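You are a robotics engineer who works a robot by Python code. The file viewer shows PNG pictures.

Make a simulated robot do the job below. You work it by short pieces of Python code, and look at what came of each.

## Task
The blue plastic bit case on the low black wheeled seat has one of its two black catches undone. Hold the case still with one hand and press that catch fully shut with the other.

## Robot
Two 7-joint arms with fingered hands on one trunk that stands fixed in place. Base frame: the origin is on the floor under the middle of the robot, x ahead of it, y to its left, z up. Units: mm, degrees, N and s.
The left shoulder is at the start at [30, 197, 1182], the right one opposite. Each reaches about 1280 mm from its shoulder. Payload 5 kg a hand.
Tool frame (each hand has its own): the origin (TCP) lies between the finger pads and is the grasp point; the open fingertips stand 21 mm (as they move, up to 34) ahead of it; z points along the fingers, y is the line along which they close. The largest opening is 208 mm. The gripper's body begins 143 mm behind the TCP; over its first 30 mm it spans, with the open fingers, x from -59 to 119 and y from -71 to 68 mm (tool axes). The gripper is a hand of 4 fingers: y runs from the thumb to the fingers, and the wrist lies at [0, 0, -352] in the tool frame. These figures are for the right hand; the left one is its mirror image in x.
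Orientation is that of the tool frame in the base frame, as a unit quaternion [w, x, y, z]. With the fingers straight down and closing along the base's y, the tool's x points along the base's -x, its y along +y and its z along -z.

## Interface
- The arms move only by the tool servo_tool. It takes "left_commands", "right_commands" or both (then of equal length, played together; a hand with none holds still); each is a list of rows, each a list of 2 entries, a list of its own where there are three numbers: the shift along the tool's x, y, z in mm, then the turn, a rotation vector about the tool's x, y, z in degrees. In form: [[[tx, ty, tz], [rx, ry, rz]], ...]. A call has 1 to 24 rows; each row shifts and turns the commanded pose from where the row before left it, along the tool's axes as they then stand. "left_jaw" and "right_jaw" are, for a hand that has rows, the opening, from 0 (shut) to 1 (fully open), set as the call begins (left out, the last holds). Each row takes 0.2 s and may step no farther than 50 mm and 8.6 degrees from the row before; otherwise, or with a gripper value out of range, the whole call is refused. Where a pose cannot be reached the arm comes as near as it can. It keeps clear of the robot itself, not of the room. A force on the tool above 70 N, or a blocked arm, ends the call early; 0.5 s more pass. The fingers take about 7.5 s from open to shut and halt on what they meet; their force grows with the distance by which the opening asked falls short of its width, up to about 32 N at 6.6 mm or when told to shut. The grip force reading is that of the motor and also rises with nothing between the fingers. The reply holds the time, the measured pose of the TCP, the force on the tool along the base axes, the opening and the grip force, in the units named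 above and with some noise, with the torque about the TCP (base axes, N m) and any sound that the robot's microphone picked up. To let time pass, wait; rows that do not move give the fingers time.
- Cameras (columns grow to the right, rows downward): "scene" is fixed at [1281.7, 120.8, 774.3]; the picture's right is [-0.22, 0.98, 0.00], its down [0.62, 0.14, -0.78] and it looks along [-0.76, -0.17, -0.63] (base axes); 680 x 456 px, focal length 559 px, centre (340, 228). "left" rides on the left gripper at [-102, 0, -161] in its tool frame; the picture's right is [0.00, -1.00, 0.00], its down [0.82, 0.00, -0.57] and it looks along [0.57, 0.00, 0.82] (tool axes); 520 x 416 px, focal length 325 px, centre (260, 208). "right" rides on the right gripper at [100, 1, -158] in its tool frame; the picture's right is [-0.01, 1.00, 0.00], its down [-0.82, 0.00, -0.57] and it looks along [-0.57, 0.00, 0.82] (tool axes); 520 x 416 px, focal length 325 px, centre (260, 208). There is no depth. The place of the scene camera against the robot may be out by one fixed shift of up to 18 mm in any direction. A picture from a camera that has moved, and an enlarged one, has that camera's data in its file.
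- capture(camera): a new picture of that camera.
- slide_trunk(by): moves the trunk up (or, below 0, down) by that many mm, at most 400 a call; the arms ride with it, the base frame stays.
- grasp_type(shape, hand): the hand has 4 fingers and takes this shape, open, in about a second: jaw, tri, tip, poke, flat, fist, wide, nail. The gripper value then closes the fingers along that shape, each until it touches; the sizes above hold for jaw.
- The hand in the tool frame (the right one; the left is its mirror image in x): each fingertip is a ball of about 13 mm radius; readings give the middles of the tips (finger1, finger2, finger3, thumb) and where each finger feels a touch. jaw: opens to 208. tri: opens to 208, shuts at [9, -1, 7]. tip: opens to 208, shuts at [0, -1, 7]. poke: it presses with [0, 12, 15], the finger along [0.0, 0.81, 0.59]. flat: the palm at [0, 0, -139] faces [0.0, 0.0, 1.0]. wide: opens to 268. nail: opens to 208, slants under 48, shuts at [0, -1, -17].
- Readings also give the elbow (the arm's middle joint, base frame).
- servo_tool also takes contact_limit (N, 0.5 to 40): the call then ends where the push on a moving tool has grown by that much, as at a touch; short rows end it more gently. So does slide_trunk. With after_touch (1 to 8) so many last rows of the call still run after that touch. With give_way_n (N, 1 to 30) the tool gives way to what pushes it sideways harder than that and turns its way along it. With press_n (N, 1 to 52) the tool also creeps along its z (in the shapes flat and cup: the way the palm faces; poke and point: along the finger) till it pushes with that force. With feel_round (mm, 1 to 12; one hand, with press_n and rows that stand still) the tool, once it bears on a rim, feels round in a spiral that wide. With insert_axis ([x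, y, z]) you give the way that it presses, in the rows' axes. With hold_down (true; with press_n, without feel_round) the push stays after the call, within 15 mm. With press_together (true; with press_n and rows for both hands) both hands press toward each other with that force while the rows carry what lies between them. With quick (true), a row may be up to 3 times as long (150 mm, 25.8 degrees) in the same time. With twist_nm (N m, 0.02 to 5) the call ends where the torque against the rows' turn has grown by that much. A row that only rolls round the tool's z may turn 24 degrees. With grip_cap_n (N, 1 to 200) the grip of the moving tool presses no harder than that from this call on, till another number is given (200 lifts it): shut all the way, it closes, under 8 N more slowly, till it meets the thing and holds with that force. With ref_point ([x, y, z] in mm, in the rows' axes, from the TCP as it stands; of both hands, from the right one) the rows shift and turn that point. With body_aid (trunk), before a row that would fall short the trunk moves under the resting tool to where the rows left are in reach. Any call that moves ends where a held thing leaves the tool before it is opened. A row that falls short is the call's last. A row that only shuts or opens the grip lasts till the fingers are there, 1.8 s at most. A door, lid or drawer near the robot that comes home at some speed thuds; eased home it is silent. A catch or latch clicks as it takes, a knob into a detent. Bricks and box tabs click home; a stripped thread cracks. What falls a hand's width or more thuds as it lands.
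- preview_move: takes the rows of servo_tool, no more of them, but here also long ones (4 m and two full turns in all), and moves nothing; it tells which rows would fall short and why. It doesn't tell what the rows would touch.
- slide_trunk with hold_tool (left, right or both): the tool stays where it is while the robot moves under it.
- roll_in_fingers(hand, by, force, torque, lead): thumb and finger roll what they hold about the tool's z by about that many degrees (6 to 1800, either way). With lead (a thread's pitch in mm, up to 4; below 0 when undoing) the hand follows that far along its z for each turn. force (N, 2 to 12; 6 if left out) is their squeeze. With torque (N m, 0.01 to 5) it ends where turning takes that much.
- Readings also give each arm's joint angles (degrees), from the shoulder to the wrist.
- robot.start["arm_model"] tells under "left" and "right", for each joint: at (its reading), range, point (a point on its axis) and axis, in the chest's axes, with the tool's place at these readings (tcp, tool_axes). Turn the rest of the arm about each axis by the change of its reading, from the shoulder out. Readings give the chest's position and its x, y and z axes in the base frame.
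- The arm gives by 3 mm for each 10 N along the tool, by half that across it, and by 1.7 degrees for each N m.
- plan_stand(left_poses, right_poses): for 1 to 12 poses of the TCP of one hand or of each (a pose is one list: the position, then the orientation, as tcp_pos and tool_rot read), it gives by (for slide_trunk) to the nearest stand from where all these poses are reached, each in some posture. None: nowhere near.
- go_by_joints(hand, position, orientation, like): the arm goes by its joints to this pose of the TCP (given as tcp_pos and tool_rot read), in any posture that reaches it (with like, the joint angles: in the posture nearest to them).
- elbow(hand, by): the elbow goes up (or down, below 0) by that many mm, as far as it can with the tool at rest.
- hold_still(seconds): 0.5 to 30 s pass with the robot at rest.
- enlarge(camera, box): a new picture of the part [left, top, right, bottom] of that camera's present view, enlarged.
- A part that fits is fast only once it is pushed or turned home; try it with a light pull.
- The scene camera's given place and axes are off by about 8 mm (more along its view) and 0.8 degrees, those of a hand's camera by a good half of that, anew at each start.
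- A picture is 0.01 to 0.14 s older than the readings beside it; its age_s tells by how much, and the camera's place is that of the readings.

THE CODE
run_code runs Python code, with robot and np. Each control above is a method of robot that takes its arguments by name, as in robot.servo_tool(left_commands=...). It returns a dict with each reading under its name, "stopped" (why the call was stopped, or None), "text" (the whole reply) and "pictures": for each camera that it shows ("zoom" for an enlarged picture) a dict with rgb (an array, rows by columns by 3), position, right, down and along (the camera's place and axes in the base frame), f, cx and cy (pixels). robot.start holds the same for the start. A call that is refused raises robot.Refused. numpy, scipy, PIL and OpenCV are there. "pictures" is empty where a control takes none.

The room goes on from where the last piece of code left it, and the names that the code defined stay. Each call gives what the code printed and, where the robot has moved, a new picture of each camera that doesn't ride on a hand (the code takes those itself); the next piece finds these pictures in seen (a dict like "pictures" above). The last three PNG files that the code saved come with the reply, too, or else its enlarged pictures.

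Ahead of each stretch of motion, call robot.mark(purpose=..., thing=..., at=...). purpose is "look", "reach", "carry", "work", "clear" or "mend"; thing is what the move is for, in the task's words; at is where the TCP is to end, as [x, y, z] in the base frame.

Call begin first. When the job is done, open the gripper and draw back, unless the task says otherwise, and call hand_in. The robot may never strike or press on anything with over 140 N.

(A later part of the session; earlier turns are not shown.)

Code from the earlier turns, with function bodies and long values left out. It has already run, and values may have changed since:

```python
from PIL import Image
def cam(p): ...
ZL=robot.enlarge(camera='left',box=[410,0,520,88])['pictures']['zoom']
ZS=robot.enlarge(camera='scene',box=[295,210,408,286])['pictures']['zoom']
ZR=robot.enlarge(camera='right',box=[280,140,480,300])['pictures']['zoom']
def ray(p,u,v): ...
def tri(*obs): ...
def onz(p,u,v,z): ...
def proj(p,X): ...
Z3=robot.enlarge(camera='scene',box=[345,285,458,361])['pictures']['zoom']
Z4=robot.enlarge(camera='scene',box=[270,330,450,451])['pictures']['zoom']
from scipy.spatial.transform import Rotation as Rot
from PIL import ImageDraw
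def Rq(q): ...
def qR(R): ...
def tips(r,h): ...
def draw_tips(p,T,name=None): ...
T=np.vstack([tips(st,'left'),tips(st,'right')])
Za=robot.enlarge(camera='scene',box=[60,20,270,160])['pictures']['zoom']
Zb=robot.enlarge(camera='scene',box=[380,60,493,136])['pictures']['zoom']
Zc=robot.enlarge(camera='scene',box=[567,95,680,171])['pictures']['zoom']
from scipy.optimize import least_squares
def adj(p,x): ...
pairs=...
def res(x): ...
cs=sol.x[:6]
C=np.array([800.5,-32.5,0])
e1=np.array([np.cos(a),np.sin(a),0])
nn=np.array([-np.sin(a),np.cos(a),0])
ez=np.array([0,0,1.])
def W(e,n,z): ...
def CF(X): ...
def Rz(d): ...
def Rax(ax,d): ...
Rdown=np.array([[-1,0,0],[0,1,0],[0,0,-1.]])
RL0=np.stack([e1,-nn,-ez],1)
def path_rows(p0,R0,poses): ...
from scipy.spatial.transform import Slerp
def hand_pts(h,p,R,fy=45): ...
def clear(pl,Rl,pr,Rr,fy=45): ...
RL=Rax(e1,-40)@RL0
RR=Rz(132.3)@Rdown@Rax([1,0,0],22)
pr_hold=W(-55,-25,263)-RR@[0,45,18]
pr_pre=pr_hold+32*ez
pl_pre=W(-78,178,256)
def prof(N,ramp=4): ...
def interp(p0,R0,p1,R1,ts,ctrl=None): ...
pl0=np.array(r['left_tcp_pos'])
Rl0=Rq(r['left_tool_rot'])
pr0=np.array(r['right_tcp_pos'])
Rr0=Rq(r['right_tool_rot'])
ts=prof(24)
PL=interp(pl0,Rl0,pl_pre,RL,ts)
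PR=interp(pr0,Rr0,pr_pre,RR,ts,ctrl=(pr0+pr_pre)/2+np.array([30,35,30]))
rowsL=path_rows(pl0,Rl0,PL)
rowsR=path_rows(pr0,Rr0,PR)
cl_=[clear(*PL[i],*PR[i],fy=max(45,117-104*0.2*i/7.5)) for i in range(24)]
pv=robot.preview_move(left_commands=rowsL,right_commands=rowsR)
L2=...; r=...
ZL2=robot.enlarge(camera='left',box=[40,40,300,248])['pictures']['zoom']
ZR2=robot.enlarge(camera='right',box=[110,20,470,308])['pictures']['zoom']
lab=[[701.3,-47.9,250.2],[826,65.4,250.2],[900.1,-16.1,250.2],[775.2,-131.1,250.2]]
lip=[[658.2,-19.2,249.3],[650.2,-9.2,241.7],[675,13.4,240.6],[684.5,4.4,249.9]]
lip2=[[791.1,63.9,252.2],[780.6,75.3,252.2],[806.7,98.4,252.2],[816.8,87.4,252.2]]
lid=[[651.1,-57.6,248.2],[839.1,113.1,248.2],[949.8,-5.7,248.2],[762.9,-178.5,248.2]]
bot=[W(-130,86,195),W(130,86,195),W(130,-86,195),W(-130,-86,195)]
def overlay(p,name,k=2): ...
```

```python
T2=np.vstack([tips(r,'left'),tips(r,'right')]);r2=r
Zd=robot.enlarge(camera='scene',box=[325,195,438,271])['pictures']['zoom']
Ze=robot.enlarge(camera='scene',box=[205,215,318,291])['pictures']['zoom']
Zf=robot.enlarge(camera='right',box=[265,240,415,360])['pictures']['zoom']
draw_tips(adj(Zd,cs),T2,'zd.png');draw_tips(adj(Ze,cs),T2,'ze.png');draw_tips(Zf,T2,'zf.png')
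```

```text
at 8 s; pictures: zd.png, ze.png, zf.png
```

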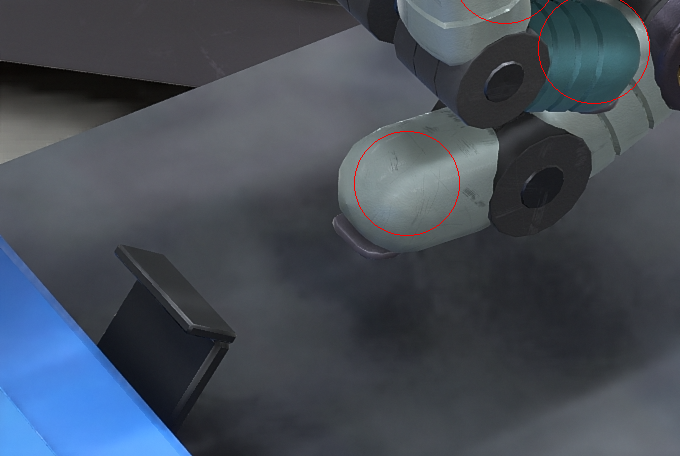

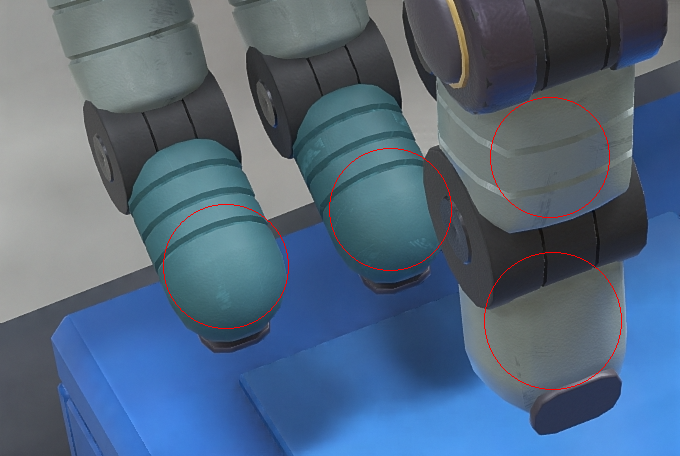

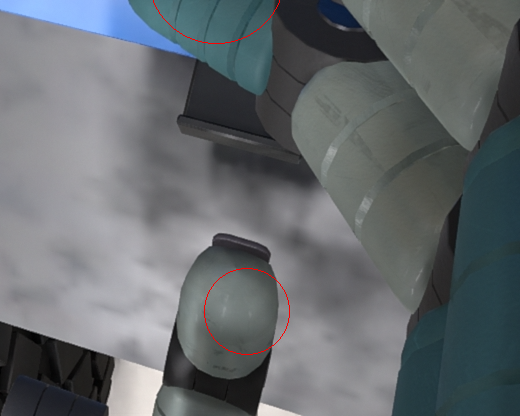

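```python
def adjc(p,x):
    B=np.stack([p['right'],p['down'],p['along']],1)
    return adj(p,np.r_[B@x[:3],B@x[3:6]])
known=[('s',Za,T[7],114,205,1),('s',Za,T[6],549,293,1),('s',Zb,T[3],272,301,1),('s',Zc,T[0],373,305,1),
('s',Zd,T2[3],400,187,1),('s',Ze,T2[4],222,272,1),('s',Ze,T2[5],390,215,1),('s',Ze,T2[7],545,330,1.3),
('r',Zf,T2[3],229,303,2),('r',ZR2,T2[4],643/2,333/2,3),('r',ZR2,T2[5],620/2,488/2,3),('r',ZR2,T2[6],602/2,614/2,3),('r',ZR2,T2[7],220/2,492/2,3),
('l',L2,T2[3],268,201,4),('l',L2,T2[0],220,197,4),('l',L2,T2[1],226,263,4),('l',L2,T2[2],231,316,4)]
pairs['label']=[('s',ZS,134,241),('l',ZL,501,83),('l',ZL2,415/2,419/2)]
pairs['label hn']=[('s',Ze,240,376),('r',ZR,285,303),('l',ZL2,155/2,310/2)]
pairs['label hf']=[('s',Z4,123,145),('r',ZR2,160/2,227/2)]
pairs['lip in near']=[('s',ZS,298,155),('l',ZL,275,294),('l',ZL2,558/2,444/2)]
pairs['lip out near']=[('s',ZS,345,165),('l',ZL,202,325),('l',ZL2,641/2,444/2)]
pairs['lip out far']=[('s',ZS,416,246),('l',ZL,136,203),('r',Zf,181,132)]
pairs['c2 in near']=[('s',Z3,247,143),('r',ZR2,287/2,604/2)]
pairs['c2 out near']=[('s',Z3,308,116),('r',ZR2,289/2,633/2)]
names=list(pairs)
X0=np.array([tri(*[o[1:] for o in pairs[n]])[0] for n in names])
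def res(x):
    c={'s':x[:6],'l':x[6:12],'r':x[12:18]};P=x[18:].reshape(-1,3);r=[]
    r+=list(c['s'][:3]/np.array([10,10,14]))+list(c['s'][3:]/0.6)
    for h in 'lr': r+=list(c[h][:3]/np.array([4,4,6]))+list(c[h][3:]/0.45)
    for k,p,X,u,v,sg in known: r+=list((proj(adjc(p,c[k]),X)-[u,v])/p['f']*(559 if k=='s' else 325)/sg)
    for n,X in zip(names,P):
        for k,p,u,v in pairs[n]: r+=list((proj(adjc(p,c[k]),X)-[u,v])/p['f']*(559 if k=='s' else 325)/(2 if 'seat' in n else (0.5 if k=='s' else 1)))
    r.append((P[names.index('label')][2]-P[names.index('label hn')][2]-0.5)/1.0)
    r.append((P[names.index('label hf')][2]-P[names.index('label hn')][2])/0.7)
    return np.array(r)
sol=least_squares(res,np.r_[np.zeros(18),X0.ravel()])
np.set_printoptions(precision=2)
print(sol.x[:18].reshape(3,6),sol.cost)
np.set_printoptions(precision=1)
print(sol.fun)
for n,X in zip(names,sol.x[18:].reshape(-1,3)):print(n,X,CF(X))
cs=sol.x[:6];cl=sol.x[6:12];cr=sol.x[12:18]
PP=dict(zip(names,sol.x[18:].reshape(-1,3)))
def on_e(p,u,v,e):
    o,d=ray(p,u,v);return o+d*(e-(o-C)@e1)/(d@e1)
en=CF(PP['lip out near'])[0]
print('catch hinge',CF(on_e(adjc(ZL2,cl),683/2,358/2,en)))
ee=CF(PP['label'])[0]-45
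print('case bottom',CF(on_e(adjc(ZL2,cl),692/2,153/2,ee)),'body top',CF(on_e(adjc(ZL2,cl),570/2,192/2,ee)))
```

```text
[[  0.2   -7.75   2.92   0.05  -0.45  -0.  ]
 [ -1.12  -3.8   -8.05   0.58  -0.11   0.43]
 [  1.13  -1.79 -15.25   0.07   0.38   0.31]] 16.108568374108163
[ 0.  -0.8  0.2  0.1 -0.7 -0.  -0.3 -0.9 -1.3  1.3 -0.2  1.   0.3 -0.4
 -2.5  0.2  0.8  0.7 -0.7  0.  -0.2  0.8 -0.  -0.6 -0.3  1.   0.8 -0.2
 -0.3 -0.3 -0.8 -0.3  0.1 -0.6 -0.4 -0.6  0.1 -0.4  0.2  0.2  0.3  0.5
 -0.9  0.6 -1.3 -0.5  0.3  0.9  0.5  0.8  0.  -0.   0.5 -0.1  0.5 -0.3
  0.2 -0.2 -0.4  0.   0.1  0.3  0.3  0.4  0.  -0.2 -0.1 -0.1  0.  -0.3
  0.1  0.1  0.1  0.1  0.3  0.4 -0.7 -0.  -1.1 -0.4  0.6  0.5  0.6  0.3
 -0.1  0.   0.5  0.9  0.6 -0.7 -0.2  0.   0.2 -0.1  0.2 -0.2 -0.1 -0.3
  0.2 -0.3  0.  -0.6 -0.1  0.2 -0.   0.3 -0.2 -0.1]
lip in near [665.5 -16.5 256.7] [-89.1 102.6 256.7]
lip out near [657.   -7.3 248.1] [-89.2 115.3 248.1]
lip out far [682.2  15.7 248.1] [-55.1 115.3 248.1]
lip in far [691.5   6.6 257.1] [-54.4 102.3 257.1]
label [705.1 -47.3 256.6] [-80.5  53.2 256.6]
seatnear [445.1  58.3 197.7] [-201.8  306.3  197.7]
label hn [ 779.4 -128.   256.2] [-79.9 -56.4 256.2]
seat r [ 734.4 -234.7  199.2] [-185.  -105.1  199.2]
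label hf [903.7 -12.3 256.2] [ 90.  -54.5 256.2]
c2 in near [794.1  65.4 257.4] [ 61.2  76.7 257.4]
c2 out near [784.6  76.5 257.9] [ 61.6  91.4 257.9]
catch hinge [-89.2  89.3 213.9]
case bottom [-125.5   80.5  198.8] body top [-125.5   85.5  233.8]
at 8 s; pictures: none, as the robot has not moved
```

```python
def cur(h): return np.array(r[h+'_tcp_pos']),Rq(r[h+'_tool_rot'])
def brief(r):
    for l in r['text'].split('\n'):
        if not any(k in l for k in('joint','elbow','chest','trunk')):print(l)
    print('L tips',CF(tips(r,'left'))[3],'R tips',CF(tips(r,'right'))[:3])
p,R=cur('right')
robot.mark(purpose='reach',thing='the lid of the blue bit case',at=(p-33*ez).tolist())
rows=[[(R.T@(-d*ez)).tolist(),[0,0,0]] for d in [4,5,5,5,4,3]+[2]*10]
r=robot.servo_tool(right_commands=rows,contact_limit=3)
brief(r);r3=r
```

```text
time: 10.9
left_tcp_pos: [621.4, 49.8, 257.8]
left_tool_rot: [0.318, 0.877, 0.339, 0.124]
left_wrist_force: [-0.3, 1.0, -0.3]
left_ft_torque: [-0.03, 0.01, 0.02]
left_width: 0.2
left_gripper_force: 0.1
left_shape: poke
left_fingertips: [[-37.0, 18.0, -53.1], [-0.2, 17.3, -53.2], [36.8, 17.8, -53.1], [-0.1, 0.2, 5.8]]
right_tcp_pos: [801.0, -63.9, 292.7]
right_tool_rot: [-0.174, 0.897, -0.398, 0.076]
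right_wrist_force: [-0.6, 0.2, 0.4]
right_ft_torque: [-0.02, 0.0, -0.02]
right_width: 62.0
right_gripper_force: 0.1
right_shape: jaw
right_fingertips: [[36.7, 43.4, 8.0], [0.4, 43.6, 7.6], [-36.3, 43.1, 7.8], [0.1, -46.7, 5.8]]
stopped in row 14 (right hand): the force on the tool changed by as much as was asked; the commanded pose now lies on the row's line, as far along as the tool got
L tips [-77.2 177.5 253.5] R tips [[-58.1 -60.1 269. ]
 [-58.4 -23.8 269.4]
 [-57.8  12.9 269.5]]
at 11 s; pictures: scene
```

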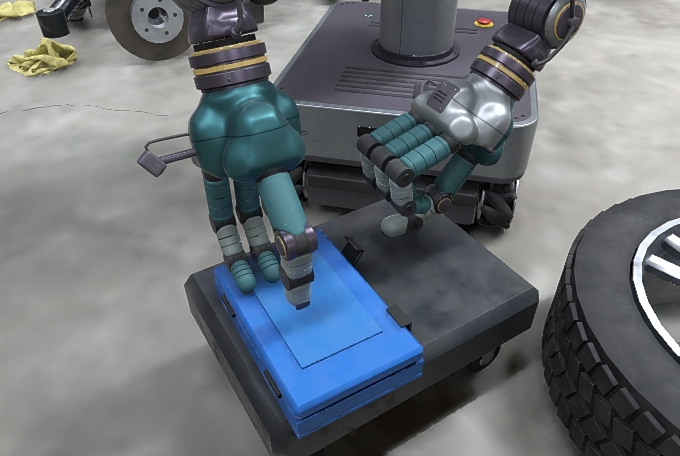

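```python
p,R=cur('right')
robot.mark(purpose='work',thing='hold the blue bit case still',at=(p-4*ez).tolist())
r=robot.servo_tool(right_commands=[[[0,0,0],[0,0,0]]]*5,press_n=16,hold_down=True,insert_axis=(R.T@-ez).tolist())
brief(r);r4=r
Zg=robot.enlarge(camera='scene',box=[170,210,470,456])['pictures']['zoom']
Zi=robot.enlarge(camera='scene',box=[205,235,318,311])['pictures']['zoom']
R3=robot.capture(camera='right')['pictures']['right']
Image.fromarray(Zg['rgb']).save('zg.png');draw_tips(adjc(Zi,cs),tips(r,'right'),'zi.png');Image.fromarray(R3['rgb']).resize((1040,832),Image.BICUBIC).save('r.png')
```

```text
time: 12.4
left_tcp_pos: [621.5, 49.9, 258.0]
left_tool_rot: [0.318, 0.876, 0.34, 0.122]
left_wrist_force: [0.2, 0.6, -0.5]
left_mean force: [-0.09, -0.14, -0.04]
left_ft_torque: [-0.01, 0.02, 0.0]
left_width: 0.2
left_gripper_force: 0.1
left_shape: poke
left_fingertips: [[-37.0, 18.0, -53.1], [-0.2, 17.3, -53.2], [36.8, 17.8, -53.1], [-0.1, 0.2, 5.8]]
right_tcp_pos: [803.1, -64.2, 290.4]
right_tool_rot: [-0.167, 0.899, -0.399, 0.073]
right_wrist_force: [-2.9, 0.2, 17.2]
right_mean force: [-3.37, -0.45, 14.54]
right_still pressing with: 16
right_ft_torque: [-0.32, 0.53, -0.07]
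right_width: 61.7
right_gripper_force: 0.2
right_shape: jaw
right_fingertips: [[36.7, 43.4, 8.0], [0.4, 43.6, 7.6], [-36.3, 43.1, 7.8], [0.1, -46.7, 5.8]]
right_touch: [[37.6, 40.2, 23.1], [0.5, 41.7, 23.4], [-36.3, 41.2, 23.1], -]
L tips [-77.  177.5 253.7] R tips [[-57.2 -61.8 267.3]
 [-57.4 -25.5 267.7]
 [-56.8  11.2 267.7]]
at 12 s; pictures: scene, zg.png, zi.png, r.png
```

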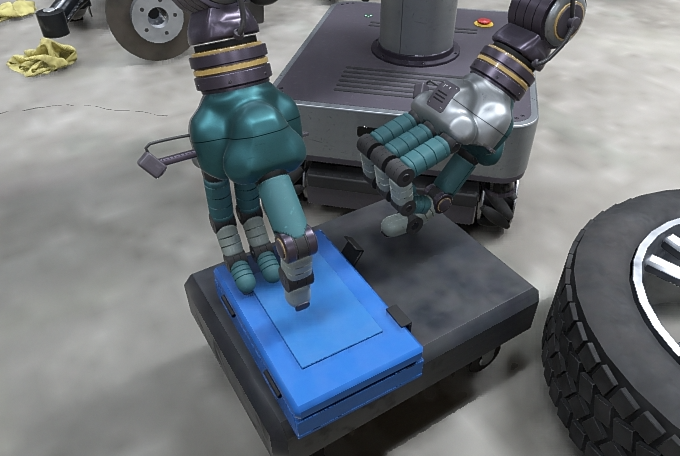

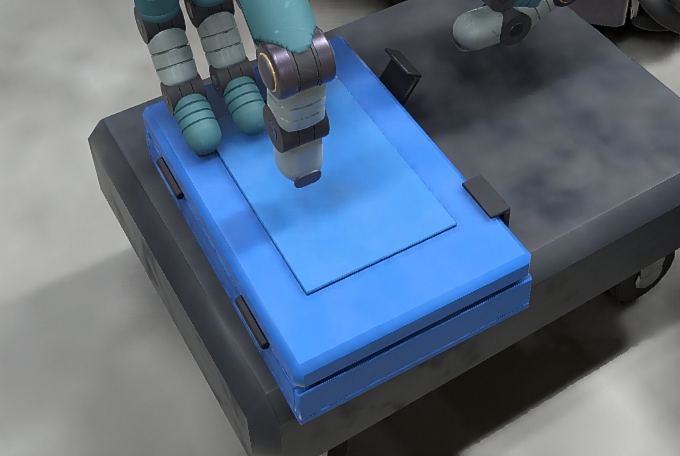

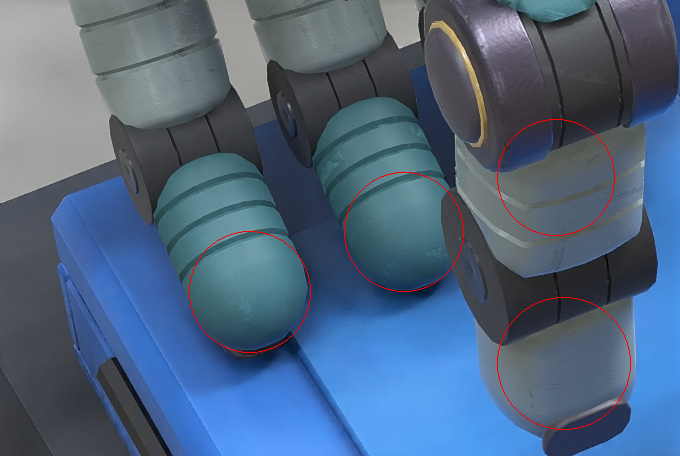

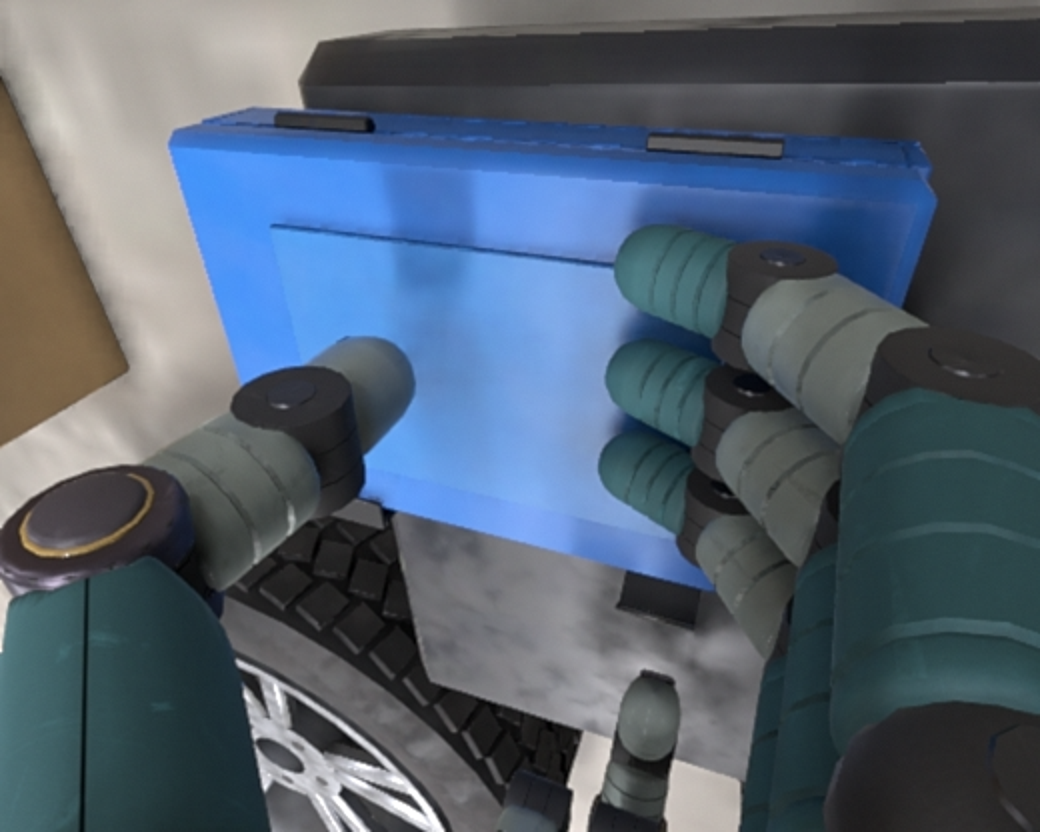

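```python
p,R=cur('left');tip=tips(r,'left')[3]
tgt=W(-73.5,138,246.5);d=tgt-tip
robot.mark(purpose='reach',thing='the undone black catch',at=(p+d).tolist())
PL=interp(p,R,p+d,R,prof(5,2),ctrl=p+d+18*nn)
r=robot.servo_tool(left_commands=path_rows(p,R,PL))
print(r['stopped'],CF(tips(r,'left'))[3],r['left_wrist_force'],r['right_wrist_force'])
p,R=cur('left')
robot.mark(purpose='work',thing='press the undone black catch shut',at=(p-34*nn).tolist())
rows=[[(R.T@(-d*nn)).tolist(),[0,0,0]] for d in [4,4,4,3,3,3,2,2,2]+[1.5]*8]
r=robot.servo_tool(left_commands=rows,contact_limit=14)
brief(r);r5=r
Zj=robot.enlarge(camera='scene',box=[295,210,408,286])['pictures']['zoom']
Zk=robot.enlarge(camera='right',box=[260,240,400,352])['pictures']['zoom']
Zl=robot.enlarge(camera='left',box=[120,50,360,242])['pictures']['zoom']
for n,q in (('zj',Zj),('zk',Zk),('zl',Zl)):Image.fromarray(q['rgb']).save(n+'.png')
```

```text
None [-73.1 137.  248.3] [0.1, -1.1, 1.3] [-1.4, 2.9, 17.9]
time: 18.0
left_tcp_pos: [674.4, -3.4, 249.8]
left_tool_rot: [0.316, 0.877, 0.341, 0.122]
left_wrist_force: [-7.1, 7.7, 1.9]
left_ft_torque: [0.1, 0.08, 0.05]
left_width: 0.2
left_gripper_force: 0.2
left_shape: poke
left_fingertips: [[-37.0, 18.0, -53.1], [-0.2, 17.3, -53.2], [36.8, 17.8, -53.1], [0.3, -1.3, 5.6]]
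left_touch: [-, -, -, [8.9, 4.4, 24.4]]
right_tcp_pos: [805.0, -65.8, 292.4]
right_tool_rot: [-0.168, 0.899, -0.397, 0.077]
right_wrist_force: [2.1, -1.8, 15.2]
right_still pressing with: 16
right_ft_torque: [-0.28, 0.36, 0.18]
right_width: 62.4
right_gripper_force: 0.1
right_shape: jaw
right_fingertips: [[36.2, 44.0, 7.8], [0.2, 44.2, 8.2], [-36.7, 44.4, 8.0], [0.1, -46.7, 5.8]]
right_touch: [[34.1, 43.0, 23.6], [-3.0, 43.5, 22.3], [-38.8, 43.4, 23.2], -]
heard: click
L tips [-73.4 103.8 244.7] R tips [[-57.2 -64.  269.3]
 [-57.3 -28.  268.7]
 [-57.5   8.9 268.6]]
at 18 s; pictures: scene, zj.png, zk.png, zl.png
```

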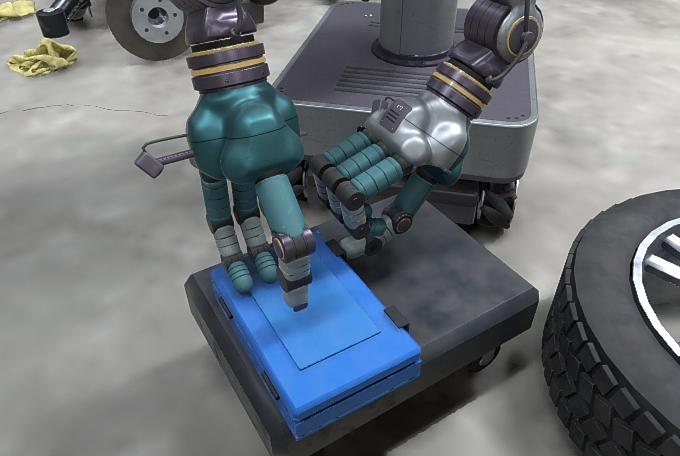

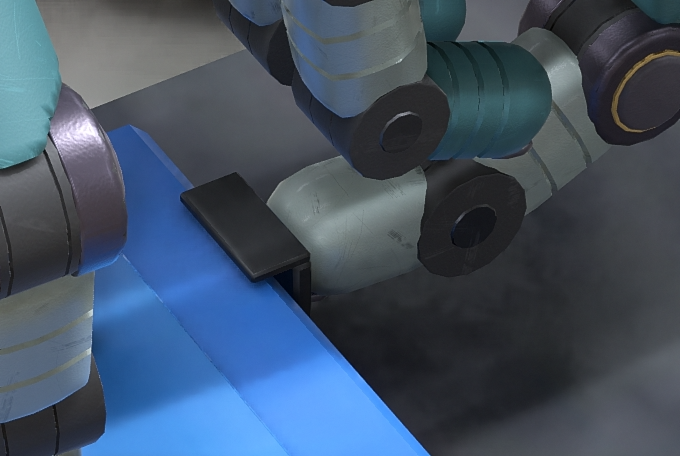

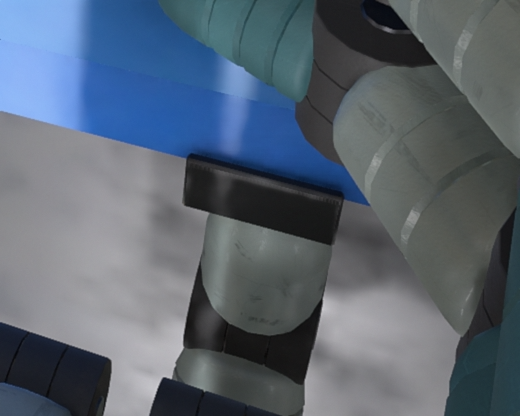

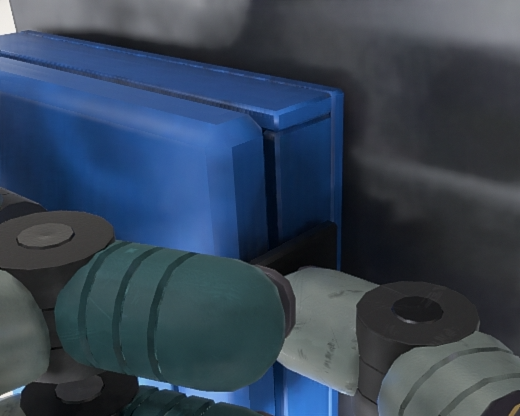

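```python
Zm=robot.enlarge(camera='scene',box=[345,285,458,361])['pictures']['zoom']
Zn=robot.enlarge(camera='scene',box=[280,222,460,343])['pictures']['zoom']
Image.fromarray(Zm['rgb']).save('zm.png');Image.fromarray(Zn['rgb']).save('zn.png')
for u,v in[(181,194),(236,172),(310,255),(252,276)]:print(CF(onz(adjc(Zj,cs),u,v,257)))
for u,v in[(247,143),(308,116),(401,225),(341,253)]:print('c2 before',CF(onz(adjc(Z3,cs),u,v,257)))
```

```text
[-90.1  70.7 257. ]
[-90.7  86.  257. ]
[-55.8  86.5 257. ]
[-56.1  71.2 257. ]
c2 before [ 60.9  76.7 257. ]
c2 before [ 60.8  92.1 257. ]
c2 before [ 95.3  91.7 257. ]
c2 before [ 95.4  76.9 257. ]
at 18 s; pictures: zm.png, zn.png
```

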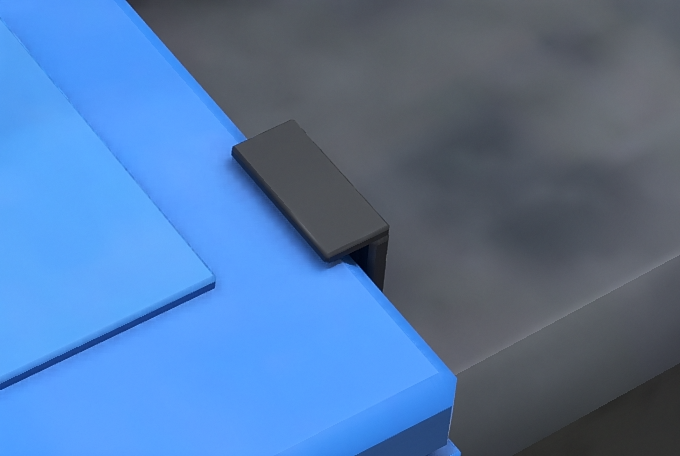

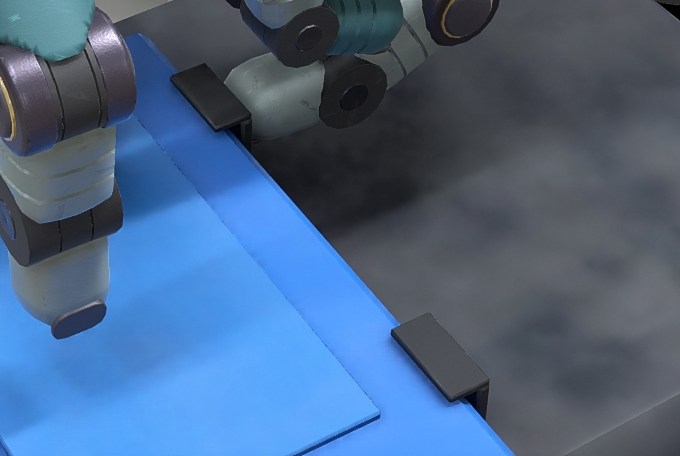

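```python
p,R=cur('left')
end=p+95*nn+85*ez
robot.mark(purpose='clear',thing='the shut black catch',at=end.tolist())
PL=interp(p,R,end,R,prof(8,3),ctrl=p+60*nn)
r=robot.servo_tool(left_commands=path_rows(p,R,PL))
brief(r)
Zn2=robot.enlarge(camera='scene',box=[280,222,460,343])['pictures']['zoom']
Zj2=robot.enlarge(camera='scene',box=[295,210,408,286])['pictures']['zoom']
Zk2=robot.enlarge(camera='right',box=[150,180,400,380])['pictures']['zoom']
for n,q in (('zn',Zn2),('zj',Zj2),('zk',Zk2)):Image.fromarray(q['rgb']).save(n+'.png')
```

```text
time: 20.1
left_tcp_pos: [613.2, 63.4, 334.4]
left_tool_rot: [0.318, 0.877, 0.339, 0.122]
left_wrist_force: [-0.1, -0.1, -0.6]
left_ft_torque: [0.0, -0.03, 0.0]
left_width: 0.2
left_gripper_force: 0.0
left_shape: poke
left_fingertips: [[-37.0, 18.0, -53.1], [-0.2, 17.3, -53.2], [36.8, 17.8, -53.1], [-0.4, -0.2, 5.9]]
right_tcp_pos: [804.5, -65.9, 292.2]
right_tool_rot: [-0.168, 0.9, -0.395, 0.075]
right_wrist_force: [0.7, -2.7, 15.8]
right_still pressing with: 16
right_ft_torque: [-0.33, 0.41, 0.17]
right_width: 62.2
right_gripper_force: 0.1
right_shape: jaw
right_fingertips: [[36.2, 44.0, 7.8], [0.2, 44.2, 8.2], [-37.5, 43.1, 8.5], [0.1, -46.7, 5.8]]
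right_touch: [[35.2, 42.9, 22.8], [-2.4, 42.8, 22.8], [-38.7, 41.7, 24.2], -]
L tips [-74.4 193.4 329.7] R tips [[-57.5 -63.8 269.1]
 [-57.8 -27.8 268.6]
 [-56.8   9.9 268.6]]
at 20 s; pictures: scene, zn.png, zj.png, zk.png
```

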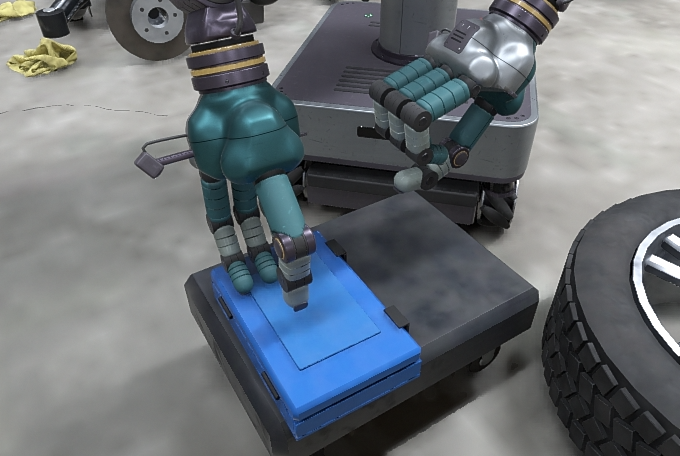

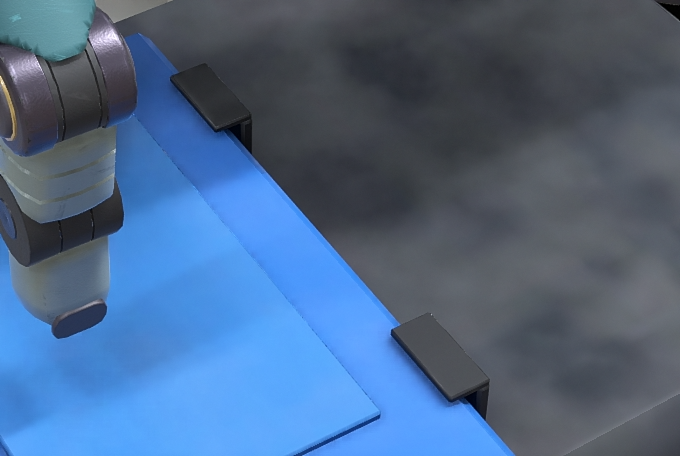

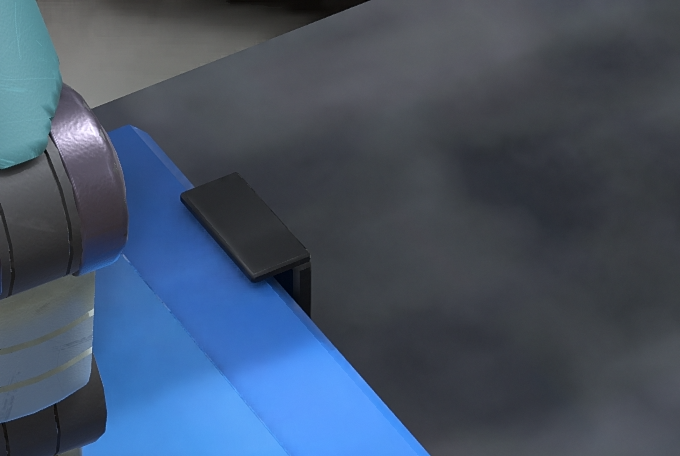

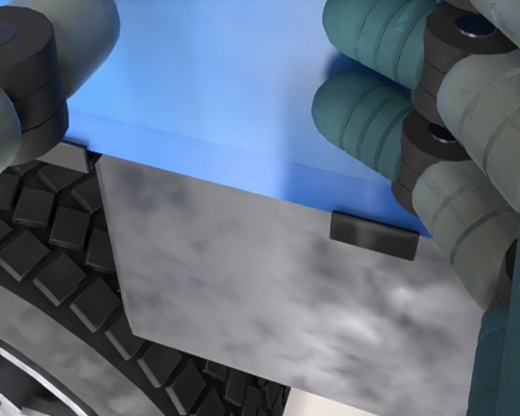

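```python
p,R=cur('right')
end=p+140*ez+np.array([-35,-65,0])
robot.mark(purpose='clear',thing='the blue bit case',at=end.tolist())
r=robot.servo_tool(right_commands=[[(R.T@(d*ez)).tolist(),[0,0,0]] for d in (8,14)])
p,R=cur('right')
PR=interp(p,R,end,R,prof(10,2),ctrl=p+80*ez)
r=robot.servo_tool(right_commands=path_rows(p,R,PR),right_jaw=1.0)
brief(r)
Zo=robot.enlarge(camera='scene',box=[170,210,470,456])['pictures']['zoom']
Zp=robot.enlarge(camera='scene',box=[280,222,460,343])['pictures']['zoom']
Zq=robot.capture(camera='left')['pictures']['left']
for n,q in (('zo',Zo),('zp',Zp),('zq',Zq)):Image.fromarray(q['rgb']).save(n+'.png')
```

```text
time: 23.5
left_tcp_pos: [613.6, 63.2, 334.7]
left_tool_rot: [0.318, 0.877, 0.339, 0.122]
left_wrist_force: [1.2, 0.3, 0.3]
left_ft_torque: [0.0, -0.02, -0.03]
left_width: 0.2
left_gripper_force: 0.1
left_shape: poke
left_fingertips: [[-37.0, 18.0, -53.1], [-0.2, 17.3, -53.2], [36.8, 17.8, -53.1], [-0.4, -0.2, 5.9]]
right_tcp_pos: [768.7, -131.4, 432.7]
right_tool_rot: [-0.175, 0.898, -0.397, 0.077]
right_wrist_force: [-0.4, -1.1, -0.3]
right_ft_torque: [0.02, -0.01, -0.01]
right_width: 207.9
right_gripper_force: 0.0
right_shape: jaw
right_fingertips: [[36.9, 117.3, 8.8], [0.6, 116.8, 8.0], [-36.7, 116.6, 9.3], [0.5, -120.3, 6.0]]
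L tips [-74.2 192.9 330. ] R tips [[-195.5  -88.6  380.5]
 [-195.3  -52.3  381.5]
 [-194.7  -15.   380.4]]
at 23 s; pictures: scene, zo.png, zp.png, zq.png
```

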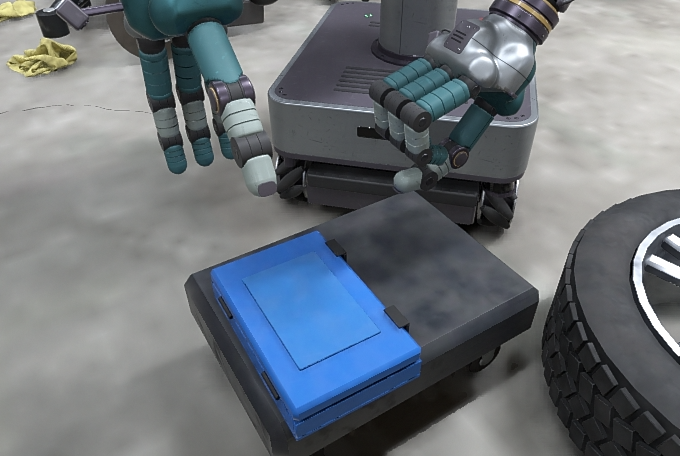

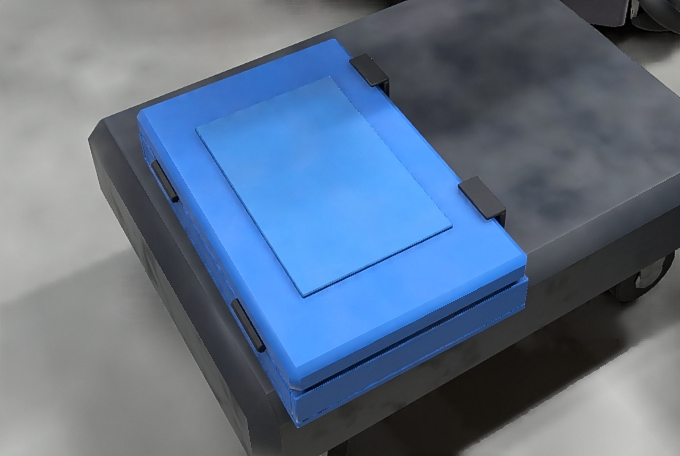

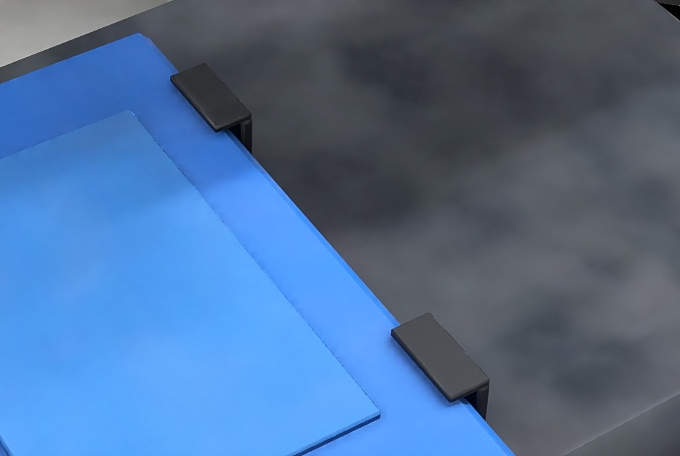

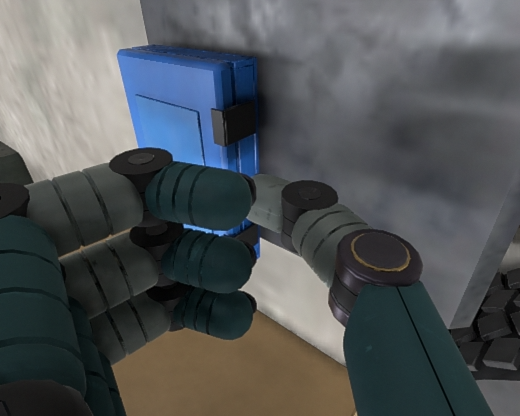

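```python
robot.mark(purpose='clear',thing='the shut black catch',at=list(r['left_tcp_pos']))
r=robot.grasp_type(shape='jaw',hand='left')
brief(r)
```

```text
time: 24.4
left_tcp_pos: [613.6, 63.1, 334.8]
left_tool_rot: [0.318, 0.877, 0.339, 0.122]
left_wrist_force: [-0.2, 0.4, 0.6]
left_ft_torque: [0.0, 0.01, -0.02]
left_width: 206.6
left_gripper_force: 0.1
left_shape: jaw
left_fingertips: [[-37.3, 113.7, 8.6], [-0.2, 113.8, 9.5], [37.0, 114.4, 8.5], [-0.3, -110.3, 9.8]]
right_tcp_pos: [768.6, -131.4, 432.7]
right_tool_rot: [-0.174, 0.898, -0.398, 0.077]
right_wrist_force: [0.3, -0.4, 0.5]
right_ft_torque: [0.0, 0.0, -0.01]
right_width: 207.9
right_gripper_force: 0.1
right_shape: jaw
right_fingertips: [[36.9, 117.3, 8.8], [0.6, 116.8, 8.0], [-36.7, 116.6, 9.3], [0.5, -120.3, 6.0]]
L tips [-74.2 274.9 256.6] R tips [[-195.8  -88.4  380.7]
 [-195.5  -52.1  381.7]
 [-194.8  -14.8  380.5]]
at 24 s; pictures: scene
```

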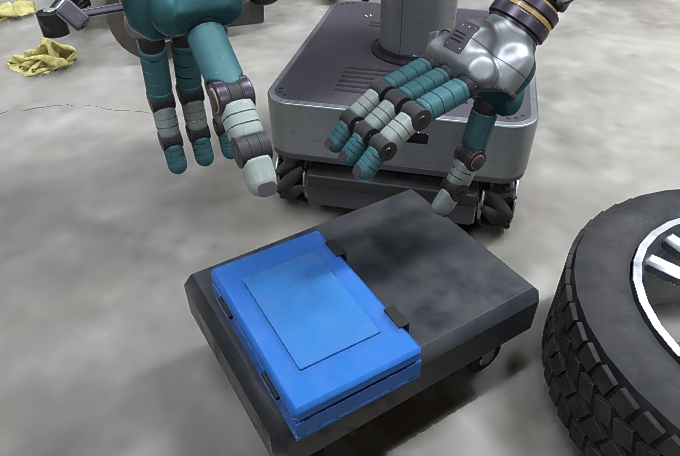

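Request:
hand_in()

```text
Handed in.
```

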